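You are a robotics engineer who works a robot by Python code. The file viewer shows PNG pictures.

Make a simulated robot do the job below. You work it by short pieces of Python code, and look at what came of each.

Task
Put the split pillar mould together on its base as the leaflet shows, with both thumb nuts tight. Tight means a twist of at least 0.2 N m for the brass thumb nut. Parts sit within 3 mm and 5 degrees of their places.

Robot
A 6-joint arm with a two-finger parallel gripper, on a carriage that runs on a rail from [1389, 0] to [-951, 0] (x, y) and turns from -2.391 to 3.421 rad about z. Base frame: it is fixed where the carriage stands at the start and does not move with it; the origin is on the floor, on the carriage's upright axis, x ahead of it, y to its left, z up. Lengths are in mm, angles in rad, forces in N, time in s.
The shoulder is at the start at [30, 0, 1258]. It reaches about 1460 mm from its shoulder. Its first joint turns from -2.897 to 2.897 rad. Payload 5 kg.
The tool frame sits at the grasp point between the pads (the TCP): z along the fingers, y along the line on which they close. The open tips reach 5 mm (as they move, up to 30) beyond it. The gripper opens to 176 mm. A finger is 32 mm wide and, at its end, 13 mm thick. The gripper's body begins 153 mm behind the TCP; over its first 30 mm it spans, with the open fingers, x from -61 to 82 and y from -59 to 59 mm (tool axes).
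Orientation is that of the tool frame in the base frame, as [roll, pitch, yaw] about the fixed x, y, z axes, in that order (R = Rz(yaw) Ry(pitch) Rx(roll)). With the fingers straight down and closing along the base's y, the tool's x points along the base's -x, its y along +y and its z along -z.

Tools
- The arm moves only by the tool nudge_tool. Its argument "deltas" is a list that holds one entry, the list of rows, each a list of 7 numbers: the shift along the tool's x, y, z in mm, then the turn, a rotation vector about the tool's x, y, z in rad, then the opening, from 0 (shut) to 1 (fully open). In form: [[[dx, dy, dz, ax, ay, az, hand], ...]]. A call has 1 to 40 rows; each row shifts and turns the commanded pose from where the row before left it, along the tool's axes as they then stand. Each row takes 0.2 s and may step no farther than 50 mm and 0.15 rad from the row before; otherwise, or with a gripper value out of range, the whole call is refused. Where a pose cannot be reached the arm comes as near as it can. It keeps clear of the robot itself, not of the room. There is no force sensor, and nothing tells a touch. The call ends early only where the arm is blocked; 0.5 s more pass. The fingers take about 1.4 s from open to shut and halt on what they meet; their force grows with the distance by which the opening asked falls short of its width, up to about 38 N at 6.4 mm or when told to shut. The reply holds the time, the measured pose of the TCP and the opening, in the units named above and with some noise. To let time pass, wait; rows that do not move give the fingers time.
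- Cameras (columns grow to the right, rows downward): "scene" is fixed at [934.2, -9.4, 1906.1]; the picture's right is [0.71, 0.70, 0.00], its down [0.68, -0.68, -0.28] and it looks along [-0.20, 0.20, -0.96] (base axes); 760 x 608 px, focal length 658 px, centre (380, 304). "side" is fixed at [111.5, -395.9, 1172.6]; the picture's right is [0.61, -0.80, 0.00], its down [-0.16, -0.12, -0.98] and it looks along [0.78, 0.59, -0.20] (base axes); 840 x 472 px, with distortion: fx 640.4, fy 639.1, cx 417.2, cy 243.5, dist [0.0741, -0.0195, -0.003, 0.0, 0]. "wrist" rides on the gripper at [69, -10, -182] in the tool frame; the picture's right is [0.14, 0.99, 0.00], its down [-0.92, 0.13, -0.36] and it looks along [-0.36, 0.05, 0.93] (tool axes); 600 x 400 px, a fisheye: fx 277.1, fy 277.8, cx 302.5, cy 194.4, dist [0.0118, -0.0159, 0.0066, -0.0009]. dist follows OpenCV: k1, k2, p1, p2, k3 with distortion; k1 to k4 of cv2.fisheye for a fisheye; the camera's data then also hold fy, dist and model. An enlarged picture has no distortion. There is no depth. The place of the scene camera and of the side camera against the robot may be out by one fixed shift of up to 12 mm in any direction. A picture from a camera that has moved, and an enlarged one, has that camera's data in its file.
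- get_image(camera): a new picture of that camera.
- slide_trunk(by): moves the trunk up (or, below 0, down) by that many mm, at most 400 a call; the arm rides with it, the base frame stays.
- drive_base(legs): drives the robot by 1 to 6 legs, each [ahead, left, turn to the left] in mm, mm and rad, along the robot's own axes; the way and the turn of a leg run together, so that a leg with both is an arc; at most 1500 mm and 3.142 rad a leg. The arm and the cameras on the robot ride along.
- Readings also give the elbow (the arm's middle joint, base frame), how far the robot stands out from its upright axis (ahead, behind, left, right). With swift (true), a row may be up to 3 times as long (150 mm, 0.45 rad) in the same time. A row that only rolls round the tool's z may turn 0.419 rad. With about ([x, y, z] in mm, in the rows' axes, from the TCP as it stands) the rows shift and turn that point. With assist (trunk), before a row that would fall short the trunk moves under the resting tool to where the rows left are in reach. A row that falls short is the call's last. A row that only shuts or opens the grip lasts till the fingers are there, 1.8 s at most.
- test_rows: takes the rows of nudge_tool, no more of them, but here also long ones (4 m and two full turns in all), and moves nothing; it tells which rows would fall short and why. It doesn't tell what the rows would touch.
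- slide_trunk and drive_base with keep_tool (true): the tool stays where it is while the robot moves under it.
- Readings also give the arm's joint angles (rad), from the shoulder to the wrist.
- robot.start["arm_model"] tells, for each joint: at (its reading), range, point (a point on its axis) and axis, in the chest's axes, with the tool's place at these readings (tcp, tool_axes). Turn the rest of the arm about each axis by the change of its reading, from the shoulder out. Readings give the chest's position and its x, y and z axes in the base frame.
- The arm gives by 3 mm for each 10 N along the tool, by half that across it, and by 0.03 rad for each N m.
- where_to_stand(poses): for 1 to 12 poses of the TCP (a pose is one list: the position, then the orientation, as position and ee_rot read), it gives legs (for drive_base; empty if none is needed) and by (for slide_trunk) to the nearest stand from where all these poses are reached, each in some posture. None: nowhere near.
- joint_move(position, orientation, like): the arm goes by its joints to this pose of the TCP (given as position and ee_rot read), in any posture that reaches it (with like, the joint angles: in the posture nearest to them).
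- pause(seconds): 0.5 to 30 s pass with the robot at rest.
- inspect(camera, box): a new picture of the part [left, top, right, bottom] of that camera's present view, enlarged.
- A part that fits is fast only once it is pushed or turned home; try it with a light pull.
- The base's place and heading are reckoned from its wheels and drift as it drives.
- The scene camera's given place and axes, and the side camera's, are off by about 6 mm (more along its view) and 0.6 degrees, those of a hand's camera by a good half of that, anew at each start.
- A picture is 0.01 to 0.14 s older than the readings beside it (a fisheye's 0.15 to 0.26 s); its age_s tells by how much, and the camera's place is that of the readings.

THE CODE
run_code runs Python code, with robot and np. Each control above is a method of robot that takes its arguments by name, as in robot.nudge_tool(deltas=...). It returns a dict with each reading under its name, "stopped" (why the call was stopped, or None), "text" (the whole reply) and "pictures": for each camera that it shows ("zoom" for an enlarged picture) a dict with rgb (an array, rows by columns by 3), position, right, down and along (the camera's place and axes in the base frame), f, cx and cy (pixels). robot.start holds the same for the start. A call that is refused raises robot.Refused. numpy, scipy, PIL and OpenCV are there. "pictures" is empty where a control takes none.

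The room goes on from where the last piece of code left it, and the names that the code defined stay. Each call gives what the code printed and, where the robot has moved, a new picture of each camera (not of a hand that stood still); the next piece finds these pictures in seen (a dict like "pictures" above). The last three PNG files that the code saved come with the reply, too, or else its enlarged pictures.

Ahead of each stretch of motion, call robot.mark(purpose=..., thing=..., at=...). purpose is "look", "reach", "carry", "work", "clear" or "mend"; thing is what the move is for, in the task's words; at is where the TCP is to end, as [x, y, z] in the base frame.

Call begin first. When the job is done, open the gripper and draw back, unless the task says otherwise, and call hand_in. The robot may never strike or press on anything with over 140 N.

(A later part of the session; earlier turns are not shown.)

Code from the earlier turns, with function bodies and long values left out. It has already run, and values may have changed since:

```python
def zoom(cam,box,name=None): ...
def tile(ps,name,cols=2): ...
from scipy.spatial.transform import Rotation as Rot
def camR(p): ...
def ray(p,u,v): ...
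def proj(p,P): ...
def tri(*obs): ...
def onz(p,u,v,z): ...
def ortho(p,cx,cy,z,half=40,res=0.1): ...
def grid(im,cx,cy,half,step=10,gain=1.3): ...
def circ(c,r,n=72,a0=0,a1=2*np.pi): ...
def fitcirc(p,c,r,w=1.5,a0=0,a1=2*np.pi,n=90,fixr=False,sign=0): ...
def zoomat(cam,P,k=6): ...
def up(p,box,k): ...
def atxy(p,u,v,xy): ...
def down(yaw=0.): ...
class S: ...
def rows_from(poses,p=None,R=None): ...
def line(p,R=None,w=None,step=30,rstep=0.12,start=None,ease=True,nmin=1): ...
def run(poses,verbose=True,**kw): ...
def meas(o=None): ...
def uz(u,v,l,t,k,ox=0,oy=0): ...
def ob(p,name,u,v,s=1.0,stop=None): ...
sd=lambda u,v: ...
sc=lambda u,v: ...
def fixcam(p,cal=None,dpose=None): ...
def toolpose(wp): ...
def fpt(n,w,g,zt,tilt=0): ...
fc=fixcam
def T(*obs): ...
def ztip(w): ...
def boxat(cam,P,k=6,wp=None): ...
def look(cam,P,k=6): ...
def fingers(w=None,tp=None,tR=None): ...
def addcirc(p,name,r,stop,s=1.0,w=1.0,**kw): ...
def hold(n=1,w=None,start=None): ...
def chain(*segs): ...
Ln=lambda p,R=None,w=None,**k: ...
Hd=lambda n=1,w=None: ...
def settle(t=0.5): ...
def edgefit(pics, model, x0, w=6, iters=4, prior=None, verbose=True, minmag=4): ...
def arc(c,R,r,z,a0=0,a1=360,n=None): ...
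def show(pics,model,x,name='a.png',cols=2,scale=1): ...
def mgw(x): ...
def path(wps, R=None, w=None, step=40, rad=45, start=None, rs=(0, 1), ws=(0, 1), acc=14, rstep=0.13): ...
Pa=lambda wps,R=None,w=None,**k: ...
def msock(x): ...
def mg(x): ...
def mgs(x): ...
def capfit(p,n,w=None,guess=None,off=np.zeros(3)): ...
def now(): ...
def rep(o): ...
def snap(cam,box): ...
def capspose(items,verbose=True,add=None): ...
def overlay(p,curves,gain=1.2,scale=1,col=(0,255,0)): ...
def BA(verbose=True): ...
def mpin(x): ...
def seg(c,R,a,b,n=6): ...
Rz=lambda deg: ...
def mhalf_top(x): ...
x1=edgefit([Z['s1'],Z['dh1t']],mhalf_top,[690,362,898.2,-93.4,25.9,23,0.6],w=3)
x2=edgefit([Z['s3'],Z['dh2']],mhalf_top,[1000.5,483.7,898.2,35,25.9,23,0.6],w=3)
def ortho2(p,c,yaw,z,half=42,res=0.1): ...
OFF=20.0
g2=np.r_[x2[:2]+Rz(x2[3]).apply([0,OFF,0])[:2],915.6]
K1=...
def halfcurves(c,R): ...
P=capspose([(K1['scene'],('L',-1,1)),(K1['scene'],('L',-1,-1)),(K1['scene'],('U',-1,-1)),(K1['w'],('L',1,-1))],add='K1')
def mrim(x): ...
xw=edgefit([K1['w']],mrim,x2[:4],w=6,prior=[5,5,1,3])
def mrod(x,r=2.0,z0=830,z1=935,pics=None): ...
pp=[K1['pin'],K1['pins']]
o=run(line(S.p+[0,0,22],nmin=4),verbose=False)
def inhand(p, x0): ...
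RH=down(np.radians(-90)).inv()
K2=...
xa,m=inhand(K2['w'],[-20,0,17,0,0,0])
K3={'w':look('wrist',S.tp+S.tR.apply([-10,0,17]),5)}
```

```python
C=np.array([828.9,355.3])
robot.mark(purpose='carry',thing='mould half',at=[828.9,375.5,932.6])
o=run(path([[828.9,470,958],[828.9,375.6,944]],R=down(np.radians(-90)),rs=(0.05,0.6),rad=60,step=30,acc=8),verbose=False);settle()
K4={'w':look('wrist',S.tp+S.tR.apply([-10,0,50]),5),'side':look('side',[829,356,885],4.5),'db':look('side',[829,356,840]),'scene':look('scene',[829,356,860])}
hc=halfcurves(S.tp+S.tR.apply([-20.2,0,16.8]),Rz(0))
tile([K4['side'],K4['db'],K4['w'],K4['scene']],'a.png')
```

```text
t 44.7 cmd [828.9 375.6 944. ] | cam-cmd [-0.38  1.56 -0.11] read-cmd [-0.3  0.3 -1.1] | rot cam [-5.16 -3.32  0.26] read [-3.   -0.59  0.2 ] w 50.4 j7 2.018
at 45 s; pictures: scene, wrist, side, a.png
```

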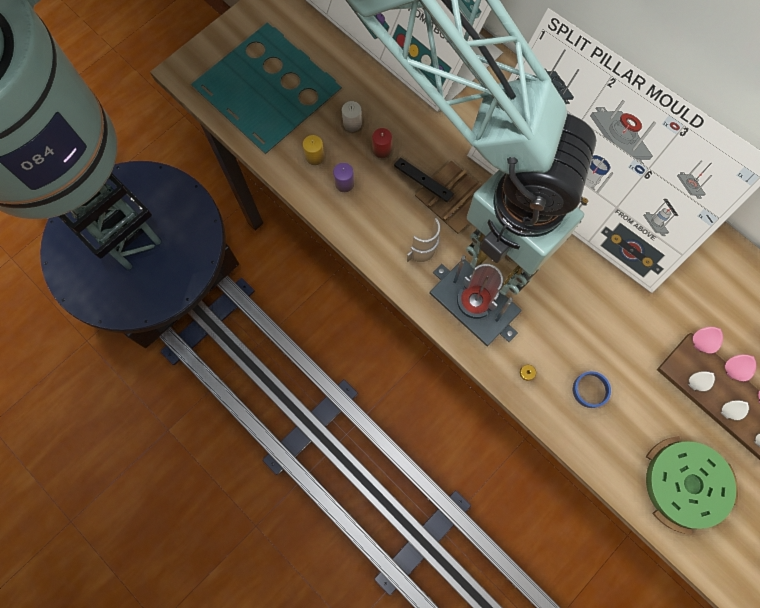

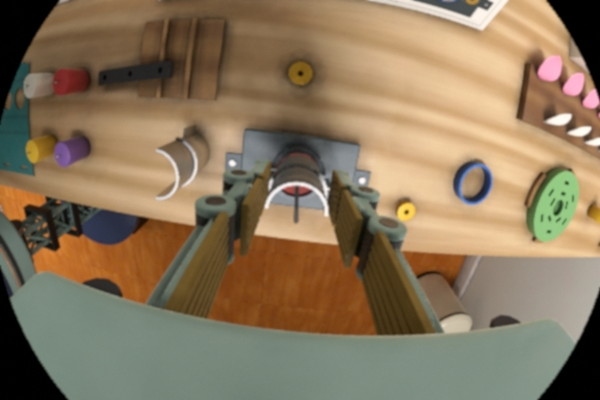

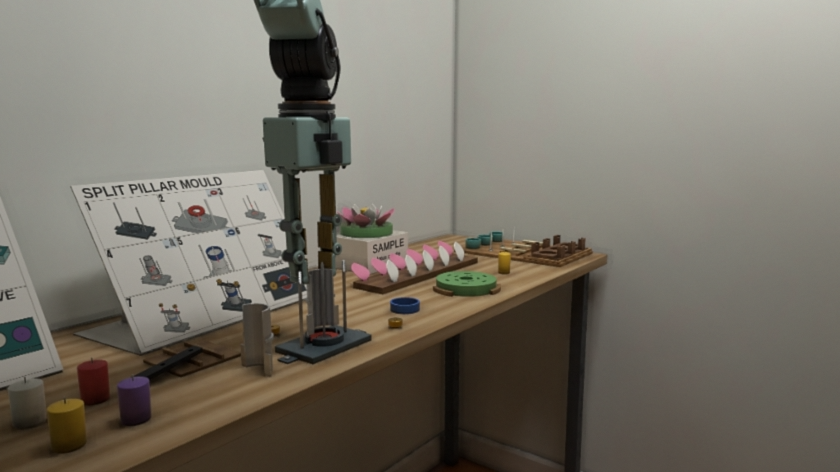

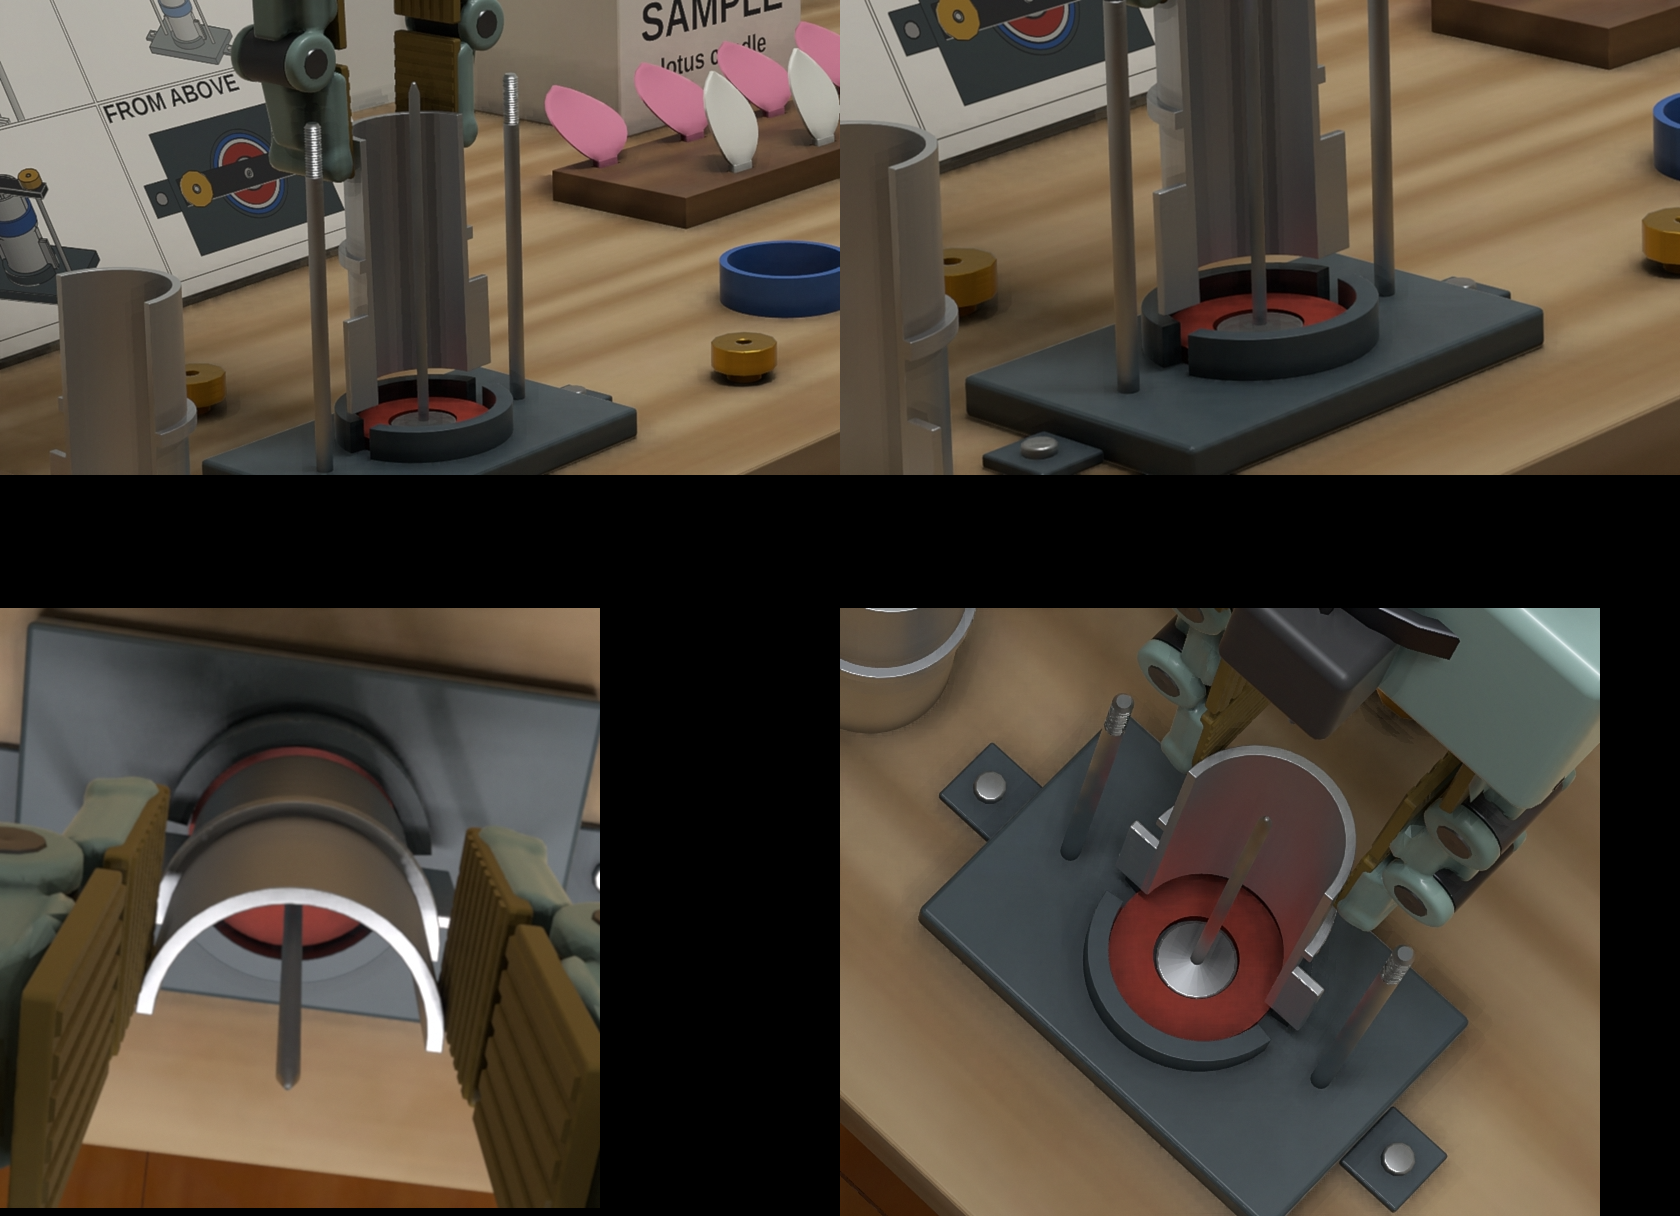

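```python
def mfar(x):
    # x: foot centre, rotation vector; pictures: scene, side (low), side (whole)
    c=x[:3];R=Rot.from_rotvec(x[3:6]);H=100
    return [(0,arc(c,R,25.85,H,5,175)),(0,arc(c,R,23,H,5,175)),(0,arc(c,R,23,0,10,170)),
      (0,seg(c,R,[35.85,.35,3],[35.85,.35,32])),(0,seg(c,R,[27,.35,0],[35,.35,0])),(0,seg(c,R,[27,.35,35],[35,.35,35])),(0,seg(c,R,[-27,.35,35],[-35,.35,35])),(0,seg(c,R,[-35.85,.35,3],[-35.85,.35,32])),(0,seg(c,R,[-24,.35,0],[-35,.35,0])),
      (1,arc(c,R,23,0,20,105)),(1,seg(c,R,[35.85,.35,3],[35.85,.35,32],10)),(1,seg(c,R,[24,.35,0],[35,.35,0])),(1,seg(c,R,[-24,.35,0],[-35,.35,0])),(1,seg(c,R,[-35.85,3,3],[-35.85,3,32],10)),(1,seg(c,R,[25.85,.35,58],[25.85,.35,72],10)),
      (2,seg(c,R,[25.85,.35,58],[25.85,.35,88],10))]
pp=[K4['scene'],K4['db'],K4['side']]
xh=edgefit(pp,mfar,[828.9,355.9,826.8,0,0,0],w=6,minmag=2);print('tilt mrad',xh[3:]*1000)
capspose([(K4['scene'],('L',-1,1)),(K4['scene'],('L',-1,-1)),(K4['scene'],('U',-1,1)),(K4['side'],('L',-1,-1)),(K4['side'],('L',-1,1))],add='K4')
inhand(K4['w'],xa)
cs=mfar(xh)
tile([overlay(fc(pp[0]),[P for j,P in cs if j==0],scale=2)[200:1000,450:1150],overlay(fc(pp[1]),[P for j,P in cs if j==1],scale=2)[0:800,500:1200]],'a.png')
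```

```text
fit [829.5  355.64 827.67  -0.01  -0.01  -0.  ] n 200 med 0.22
tilt mrad [-8.11 -8.4  -0.24]
  caps pos [828.52 376.72 943.98] -cmd [-0.38  1.12 -0.02] dw -0.78 res [-0.02 -0.01 -0.05 -0.53  0.07  0.03  0.31 -0.18  0.42  0.46]
  fit [-20.28  -0.    16.92  -0.01  -0.02   0.  ] n 98 med 0.29
at 45 s; pictures: a.png
```

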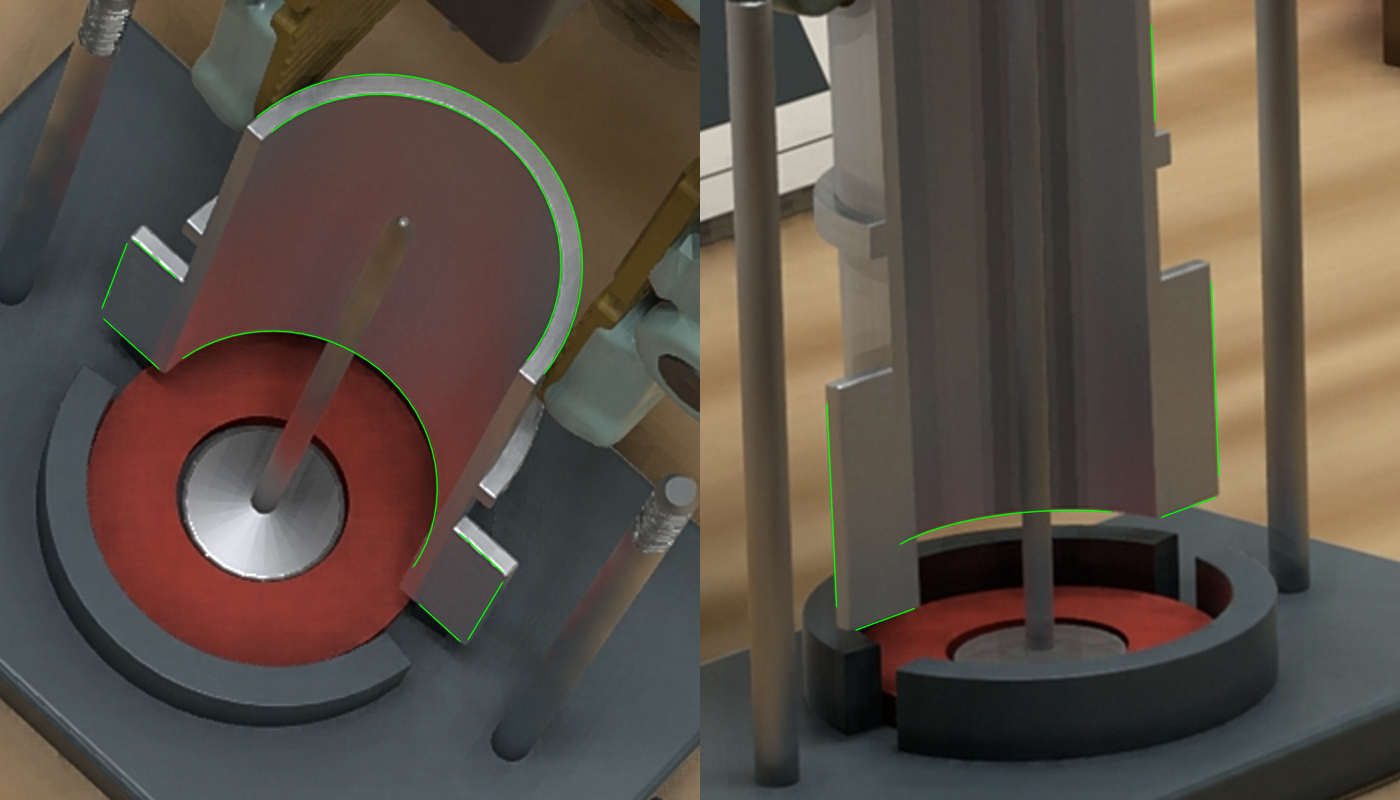

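```python
def corrected(pivot,target,rv):
    Q=Rot.from_rotvec(rv);return np.array(target)+Q.apply(S.p-np.array(pivot)),Q*S.R
p,R=corrected(xh[:3],[828.93,355.45,xh[2]],-xh[3:6]*0.85)
o=run(chain(Ln(p+[0,0,-3],R,nmin=2,ease=False),Ln(p+[0,0,-12.2],nmin=4,ease=False)),verbose=False);settle()
K5={'side':look('side',[829,356,885],4.5),'db':look('side',[829,356,840]),'scene':look('scene',[829,356,860])}
def mfar2(x):
    cs=mfar(x);return [c for k,c in enumerate(cs) if k not in (11,12,13,10)]
pp=[K5['scene'],K5['db'],K5['side']]
xh=edgefit(pp,mfar2,[828.9,355.45,815.6,0,0,0],w=4,minmag=2);print('tilt mrad',xh[3:]*1000)
cs=mfar2(xh)
tile([overlay(fc(pp[0]),[P for j,P in cs if j==0],scale=2)[200:1000,450:1150],overlay(fc(pp[1]),[P for j,P in cs if j==1],scale=2)[0:800,500:1200]],'a.png')
```

```text
t 46.7 cmd [829.15 374.61 931.94] | cam-cmd [-1.4   0.07 -1.8 ] read-cmd [ 1.25 -0.31  0.56] | rot cam [ 0.13  2.78 -0.61] read [-0.9   3.45  2.05] w 50.4 j7 1.99
  fit [828.82 354.78 815.61   0.     0.     0.  ] n 169 med 0.25
tilt mrad [2.23 2.78 0.85]
at 47 s; pictures: scene, wrist, side, a.png
```

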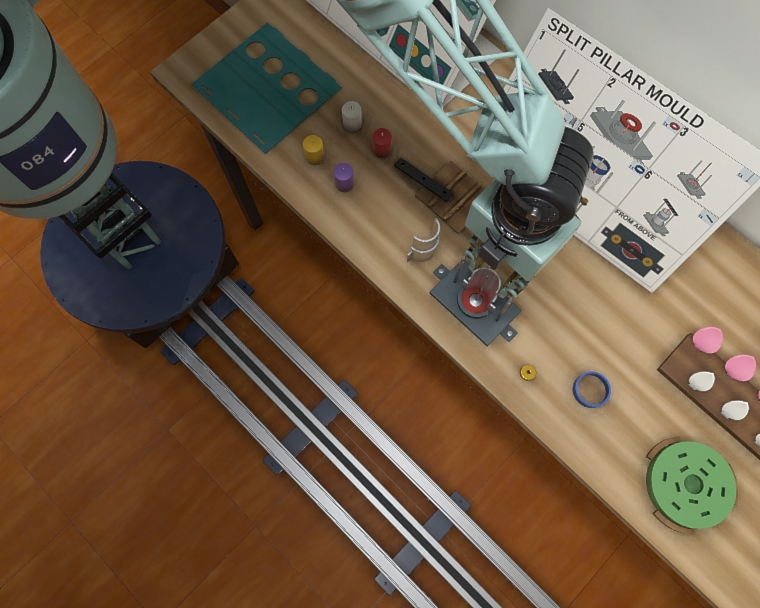

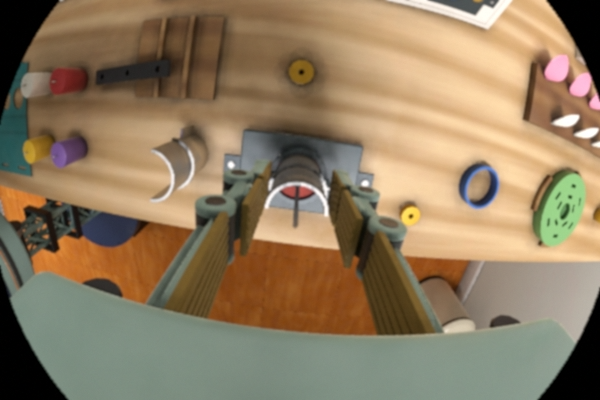

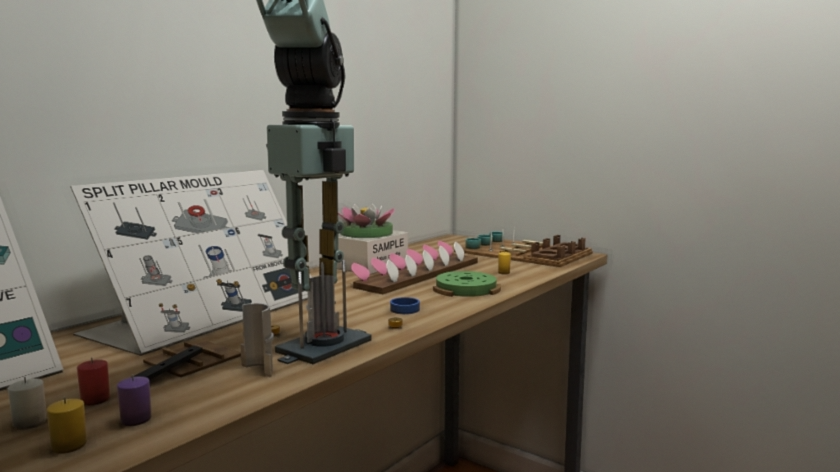

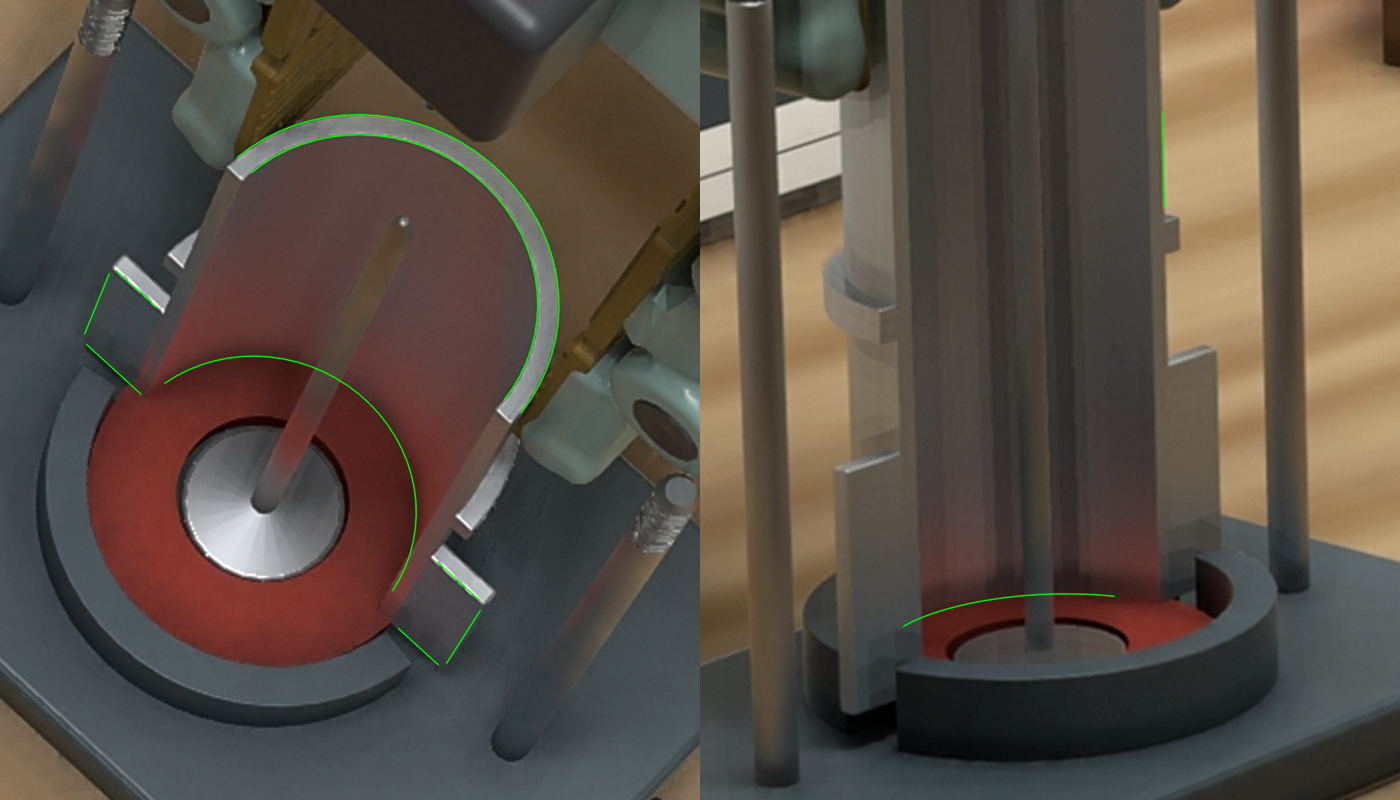

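```python
p,R=corrected(xh[:3],[828.9,355.5,xh[2]+0.15],-xh[3:6]*0.7)
o=run(chain(Ln(p,R,nmin=2,ease=False),Hd(1)),verbose=False)
robot.mark(purpose='clear',thing='mould half',at=[828.9,395,1000])
o=run(chain(Hd(1,57)),verbose=False);settle()
K6={'side':look('side',[829,356,885],4.5),'db':look('side',[829,356,840]),'scene':look('scene',[829,356,860])}
pp=[K6['scene'],K6['db'],K6['side']]
xh=edgefit(pp,mfar2,[828.9,355.45,815.6,0,0,0],w=4,minmag=2);print('tilt mrad',xh[3:]*1000)
XFAR=xh.copy()
tile([K6['side'],K6['scene']],'a.png')
```

```text
t 48.5 cmd [829.02 375.51 932.06] | cam-cmd [-0.48 -0.88 -0.71] read-cmd [-0.02 -0.61 -0.56] | rot cam [0.26 3.11 1.33] read [1.66 1.39 2.62] w 56.9 j7 1.993
  fit [828.56 354.87 815.6    0.    -0.    -0.  ] n 168 med 0.24
tilt mrad [ 3.18 -0.81 -0.15]
at 49 s; pictures: scene, wrist, side, a.png
```

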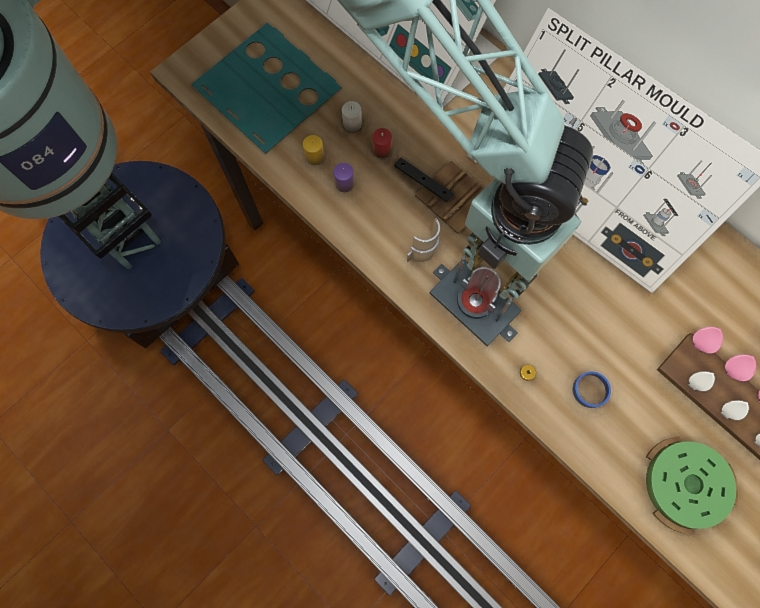

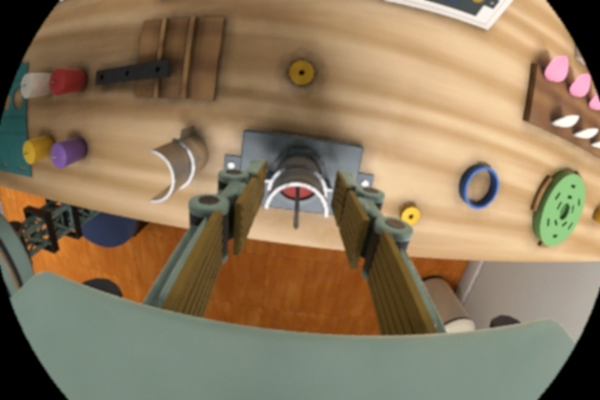

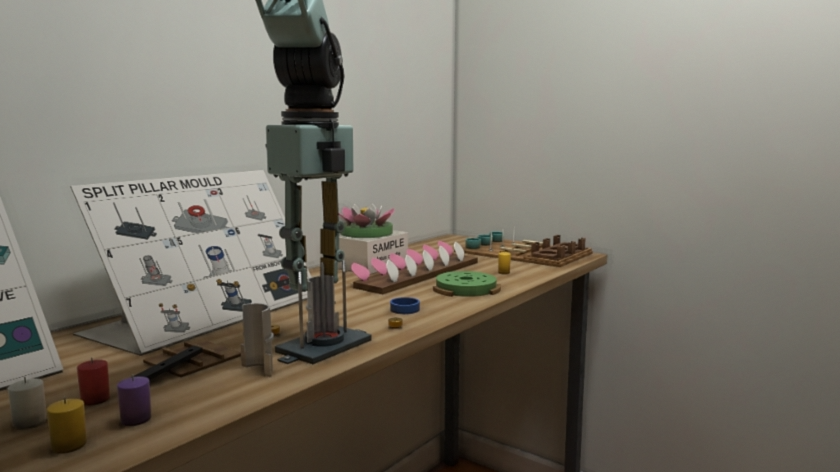

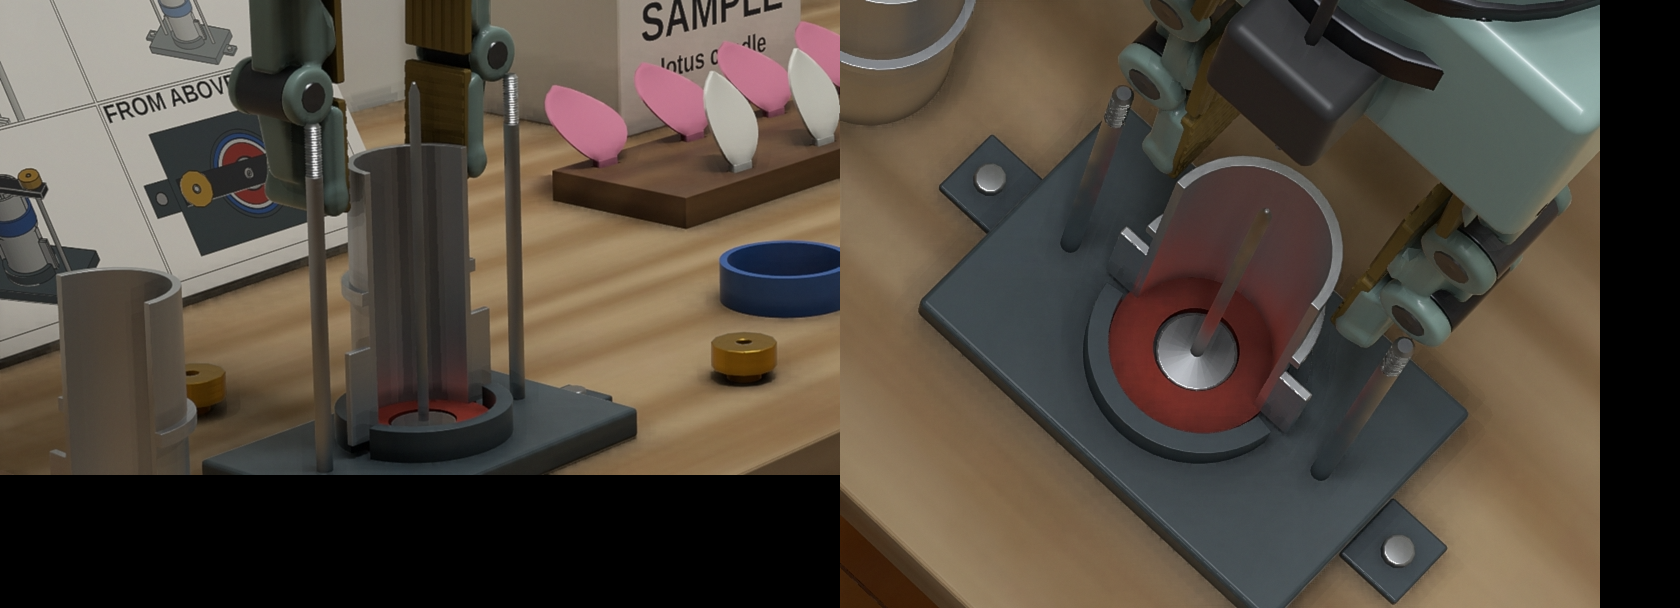

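```python
g1=np.r_[x1[:2]+Rz(x1[3]).apply([0,OFF,0])[:2]+[-0.1,-0.6],915.3]
robot.mark(purpose='reach',thing='mould half',at=list(map(float,g1)))
o=run(path([[829,380,1010],[g1[0],g1[1],1000],g1],R=down(np.radians(x1[3]+90)),w=63,rs=(0.2,0.85),ws=(0.2,0.7),rad=35,rstep=0.145),verbose=False);settle()
M1={'side':look('side',S.tp-[0,0,10],6),'w':look('wrist',x1[:3],4),'scene':look('scene',x1[:3]),'db':look('side',[829,356,840]),'sb':look('scene',[829,356,860]),'sw':look('side',[829,356,885],4.5)}
P=capspose([(M1['scene'],('L',-1,1)),(M1['scene'],('L',-1,-1)),(M1['scene'],('U',-1,-1)),(M1['side'],('L',1,-1)),(M1['side'],('L',1,1))],add='M1')
xw=edgefit([M1['w']],mrim,x1[:4],w=6,prior=[5,5,1,3])
print('in tool (wrist)',S.tR.inv().apply(xw[:3]-S.tp),'in tool (fixed)',S.tR.inv().apply(x1[:3]-P))
xh=edgefit([M1['sb'],M1['db'],M1['sw']],mfar2,XFAR,w=4,minmag=2)
tile([overlay(fc(M1[k]),fingers()+halfcurves(x1[:3],Rz(x1[3]))) for k in ('side','w','scene')]+[M1['sb']],'a.png')
```

```text
t 54.9 cmd [709.91 360.56 915.3 ] | cam-cmd [ 1.24  2.5  -1.49] read-cmd [-0.31 -1.26 -1.5 ] | rot cam [ 2.7  -1.39  1.31] read [ 1.59 -0.08  2.73] w 61.8 j7 0.536
   skip scene ('L', -1, 1) 6.26 0.5
  caps pos [709.85 360.9  914.61] -cmd [-0.07  0.34 -0.69] dw 0.38 res [-0.44  0.05  0.42  0.12 -0.26 -0.18  0.13  0.13]
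  fit [690.59 362.13 897.59 -93.42] n 102 med 0.22
in tool (wrist) [19.56  0.31 17.11] in tool (fixed) [19.85  0.27 16.46]
  fit [828.48 354.93 815.36   0.    -0.    -0.  ] n 168 med 0.24
at 55 s; pictures: scene, wrist, side, a.png
```

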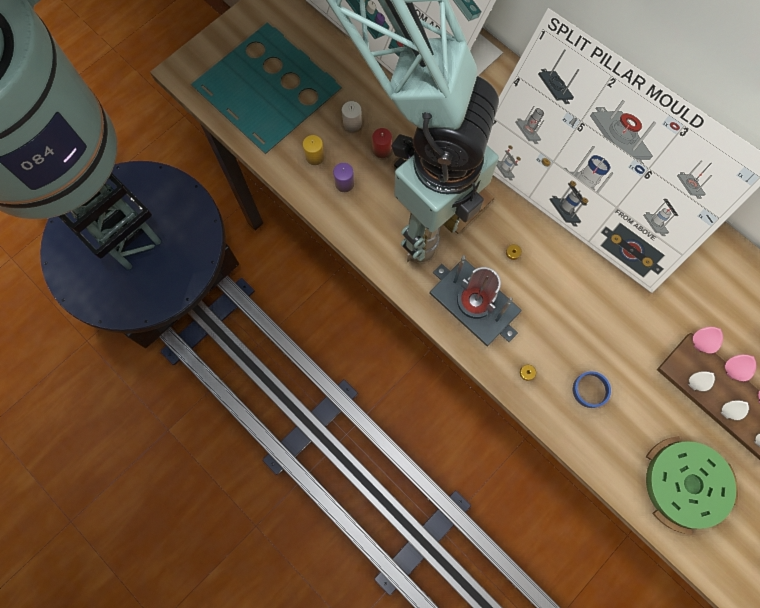

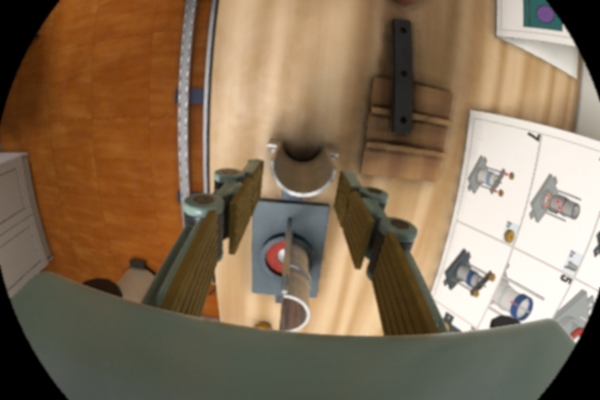

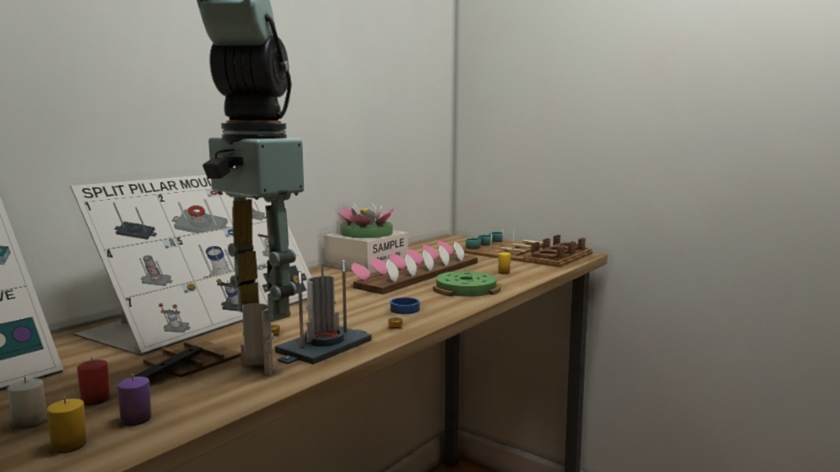

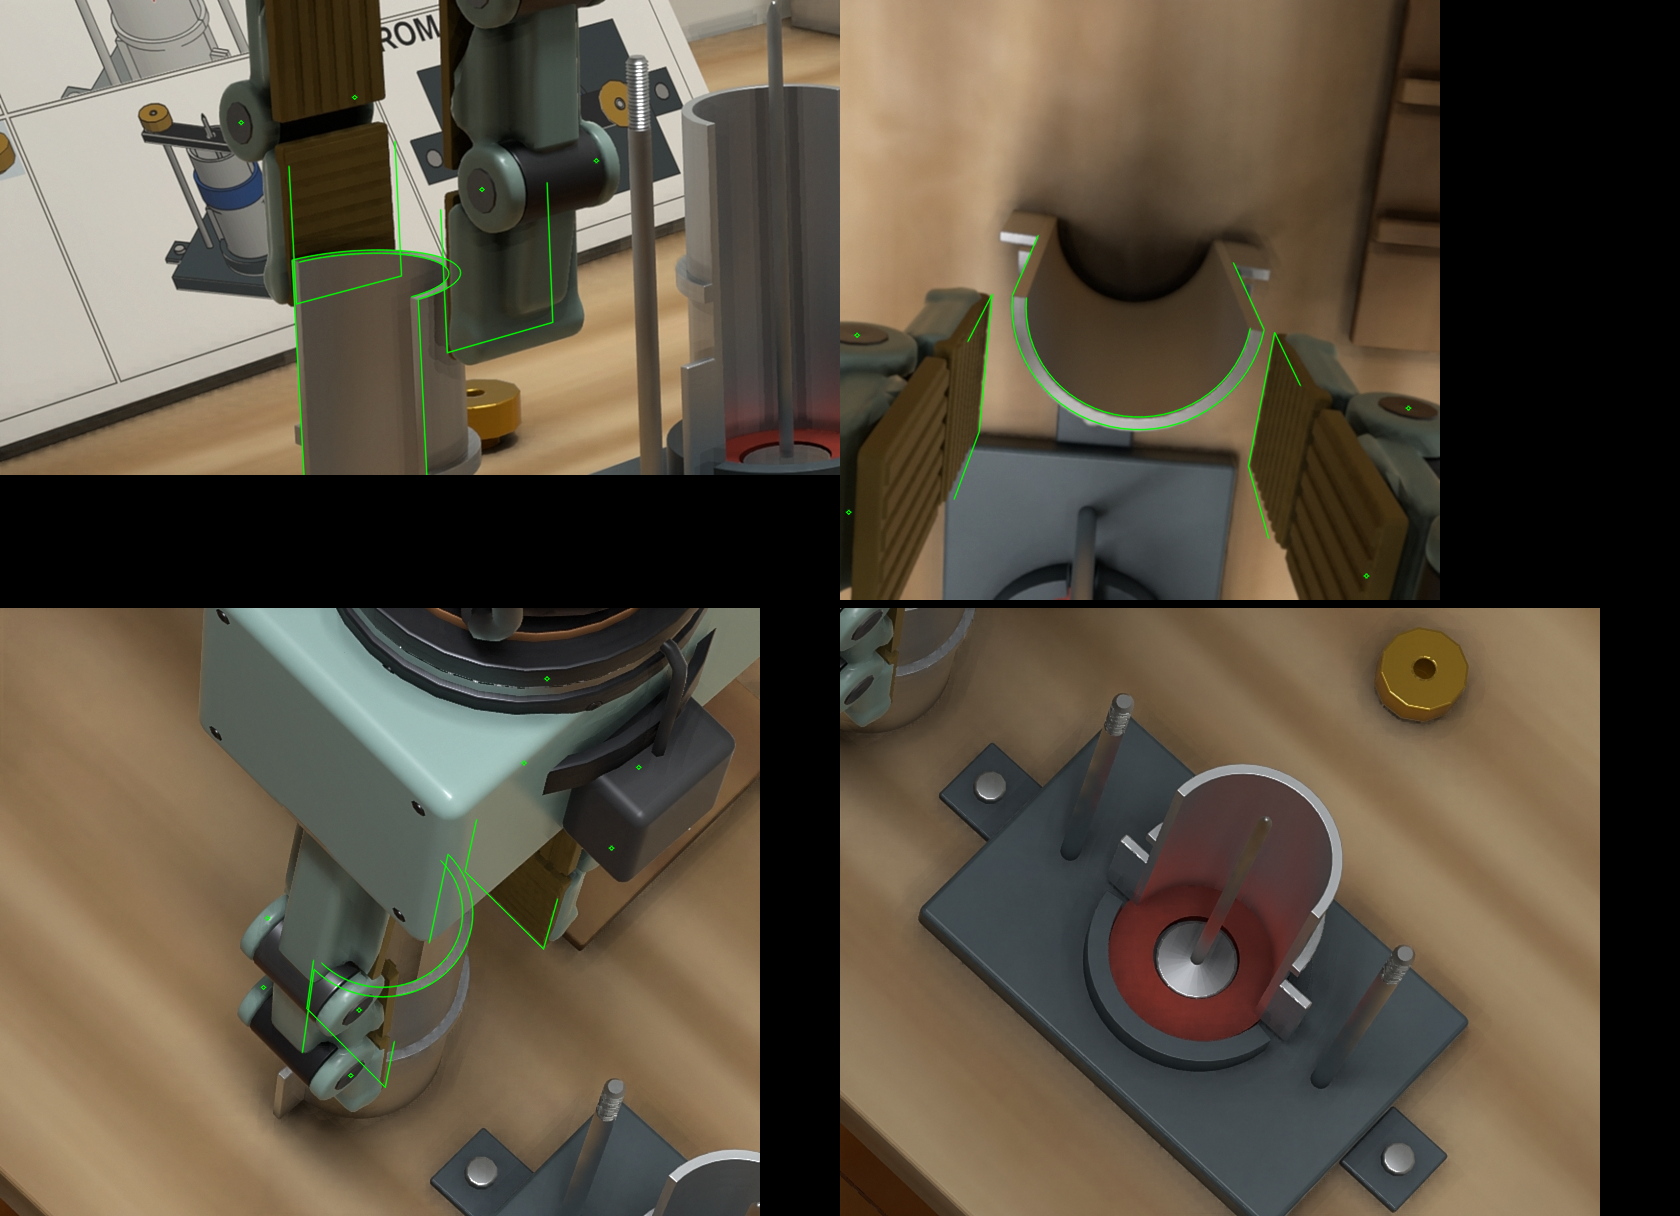

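```python
o=run(chain(Ln(S.p+S.R.apply([-0.4,0.3,0]),w=57,nmin=1),Hd(1,48.3),Hd(1)),verbose=False);rep(o)
robot.mark(purpose='carry',thing='mould half',at=[828.9,335,932.4])
o=run(path([[710,358,950],[735,290,952],[828.9,286,950],[828.9,331.5,943.5]],R=down(np.radians(-90)),rs=(0.15,0.78),rad=40,step=26,acc=7),verbose=False);settle()
M2={'w':look('wrist',S.tp+S.tR.apply([15,0,30]),5),'side':look('side',[829,356,885],4.5),'db':look('side',[829,356,840]),'scene':look('scene',[829,356,860])}
tile([M2['side'],M2['db'],M2['w'],M2['scene']],'a.png')
```

```text
t 55.8 cmd [710.33 360.84 915.3 ] | cam-cmd [ 0.82  2.25 -1.39] read-cmd [-0.83 -1.54 -1.4 ] | rot cam [ 2.85 -1.38  1.34] read [ 1.59 -0.08  2.73] w 50.2 j7 0.534
t 63.2 cmd [828.9 331.5 943.5] | cam-cmd [ 0.77 -0.49 -0.59] read-cmd [-0.5 -0.7 -0.1] | rot cam [ 4.86 -4.34  2.53] read [ 3.   -2.59  1.2 ] w 50.2 j7 1.958
at 63 s; pictures: scene, wrist, side, a.png
```

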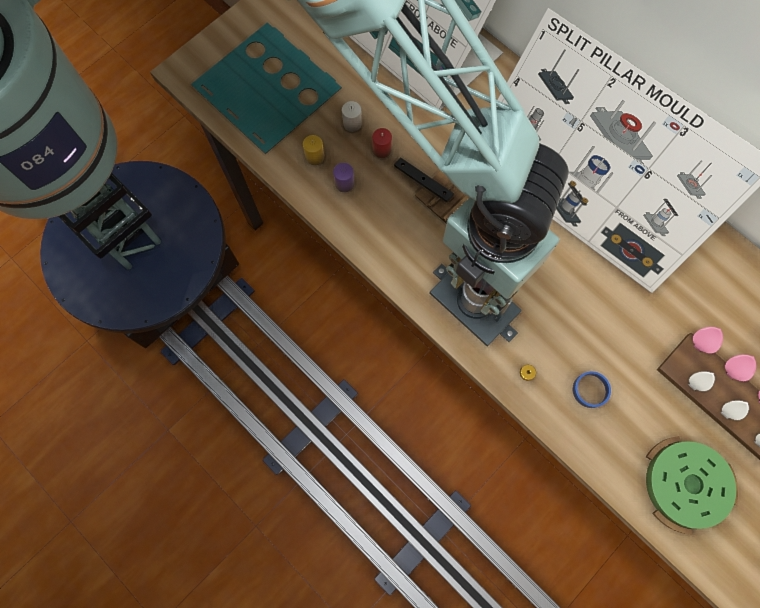

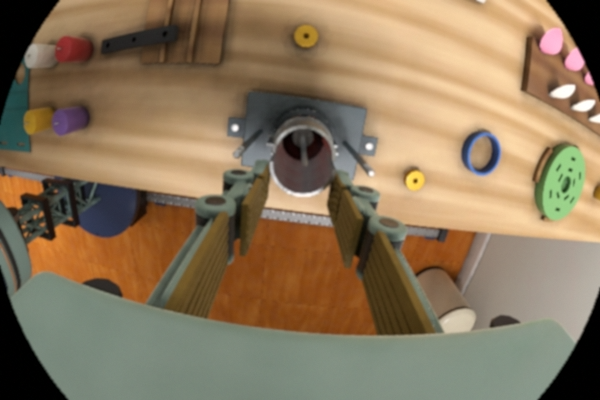

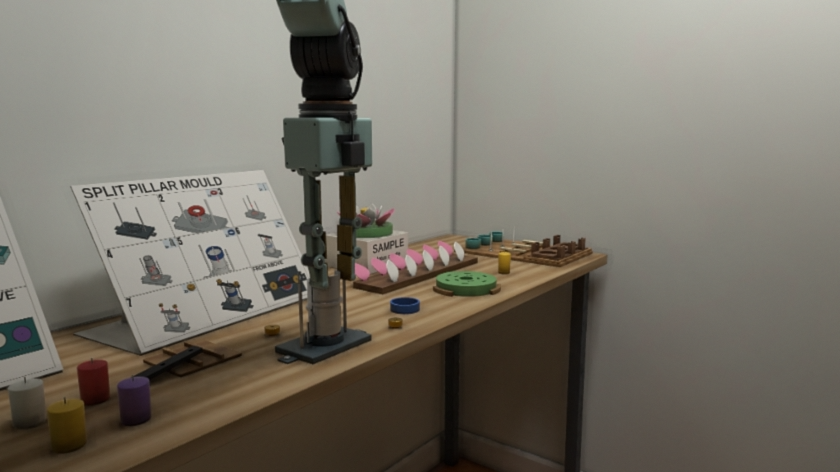

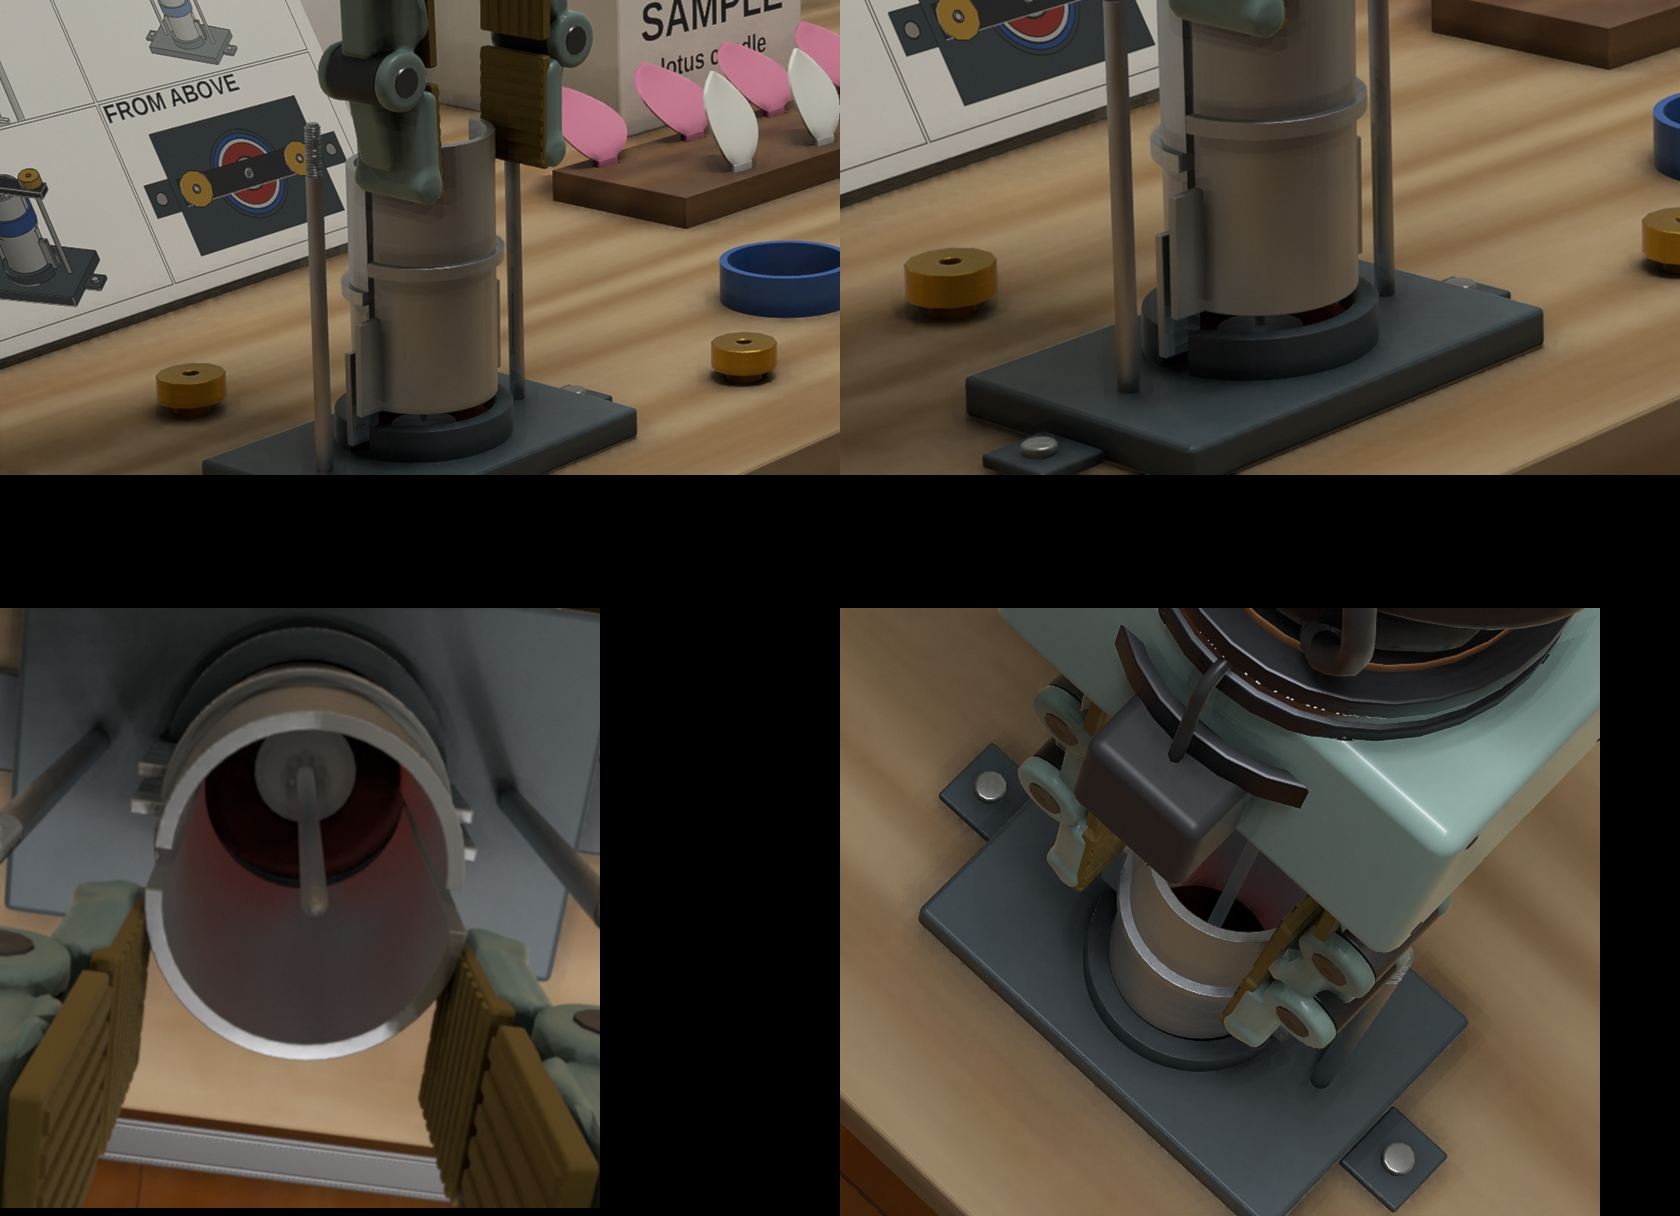

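```python
def sil(p,c,R,r,z0,z1,side,n=10):
    d=np.array(c[:2])-fc(p)['position'][:2];nn=np.array([d[1],-d[0],0])/np.linalg.norm(d)*side
    return np.array(c)+R.apply(np.linspace(r*nn+[0,0,z0],r*nn+[0,0,z1],n))
def mnear(x,low=True):
    c=x[:3];R=Rot.from_rotvec(x[3:6]);H=100
    cs=[(0,arc(c,R,25.85,H,235,315)),(0,arc(c,R,23,H,235,315)),(0,arc(c,R,28.8,55,225,315)),(0,arc(c,R,25.85,55,225,315)),
      (1,seg(c,R,[-35.85,-.35,12],[-35.85,-.35,32],10)),(1,sil(pp[1],c,R,25.85,59,76,1)),(1,sil(pp[1],c,R,25.85,38,48,1,5)),(1,seg(c,R,[-25.85,-.35,38],[-25.85,-.35,48],5)),(1,seg(c,R,[-25.85,-.35,58],[-25.85,-.35,74],8)),
      (1,seg(c,R,[35.85,-3,12],[35.85,-3,32],10))]
    if low: cs+=[(0,arc(c,R,25.85,0,240,315)),(1,arc(c,R,25.85,0,190,300))]
    return cs
pp=[M2['scene'],M2['db']]
xn=edgefit(pp,mnear,[829.2,351.5,827,0,0,0],w=5,minmag=2,prior=[5,5,5,.03,.03,.01]);print('tilt mrad',xn[3:]*1000)
P=capspose([(M2['scene'],('L',-1,1)),(M2['scene'],('L',-1,-1)),(M2['scene'],('U',-1,1)),(M2['scene'],('U',-1,-1)),(M2['side'],('L',-1,-1)),(M2['side'],('L',-1,1))],add='M2')
def mboth(x):
    cn=x[:3];Rn=Rz(180+x[3]);cf=x[4:7];Rf=Rz(x[7])
    return [(0,arc(cn,Rn,25.85,0,35,145)),(0,arc(cn,Rn,23,0,5,175)),(0,seg(cn,Rn,[23.5,.35,0],[25.3,.35,0],5)),(0,seg(cn,Rn,[-23.5,.35,0],[-25.3,.35,0],5)),
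            (0,arc(cf,Rf,25.85,0,5,175)),(0,arc(cf,Rf,23,0,5,175)),(0,seg(cf,Rf,[23.5,.35,0],[25.3,.35,0],5)),(0,seg(cf,Rf,[-23.5,.35,0],[-25.3,.35,0],5))]
xb=edgefit([M2['w']],mboth,[828.9,351.3,xn[2]+100,0,828.5,354.6,915.5,0],w=6,minmag=2,prior=[3,3,.1,2,3,3,.1,2])
print('near top (fixed)',xn[:3]+Rot.from_rotvec(xn[3:]).apply([0,0,100]),'wrist near-far',xb[:4]-xb[4:])
cs=mnear(xn)
tile([overlay(fc(pp[0]),[P for j,P in cs if j==0],scale=2)[400:1000,400:1000],overlay(fc(pp[1]),[P for j,P in cs if j==1],scale=2)[0:800,550:1150],overlay(fc(M2['w']),[P for j,P in mboth(xb)])],'a.png',3)
```

```text
fit [829.   353.57 827.6    0.02  -0.01  -0.  ] n 156 med 0.24
tilt mrad [24.95 -5.69 -4.98]
  caps pos [828.31 331.35 943.4 ] -cmd [-0.59 -0.15 -0.1 ] dw -0.49 res [-0.73  0.39 -0.34 -0.45  0.43 -0.17  0.68 -0.54  0.47 -0.26  0.61  0.66]
  fit [828.97 351.14 927.6    0.05 828.97 354.36 915.51  -0.43] n 150 med 0.26
near top (fixed) [828.42 351.08 927.57] wrist near-far [-0.   -3.22 12.09  0.49]
at 63 s; pictures: a.png
```

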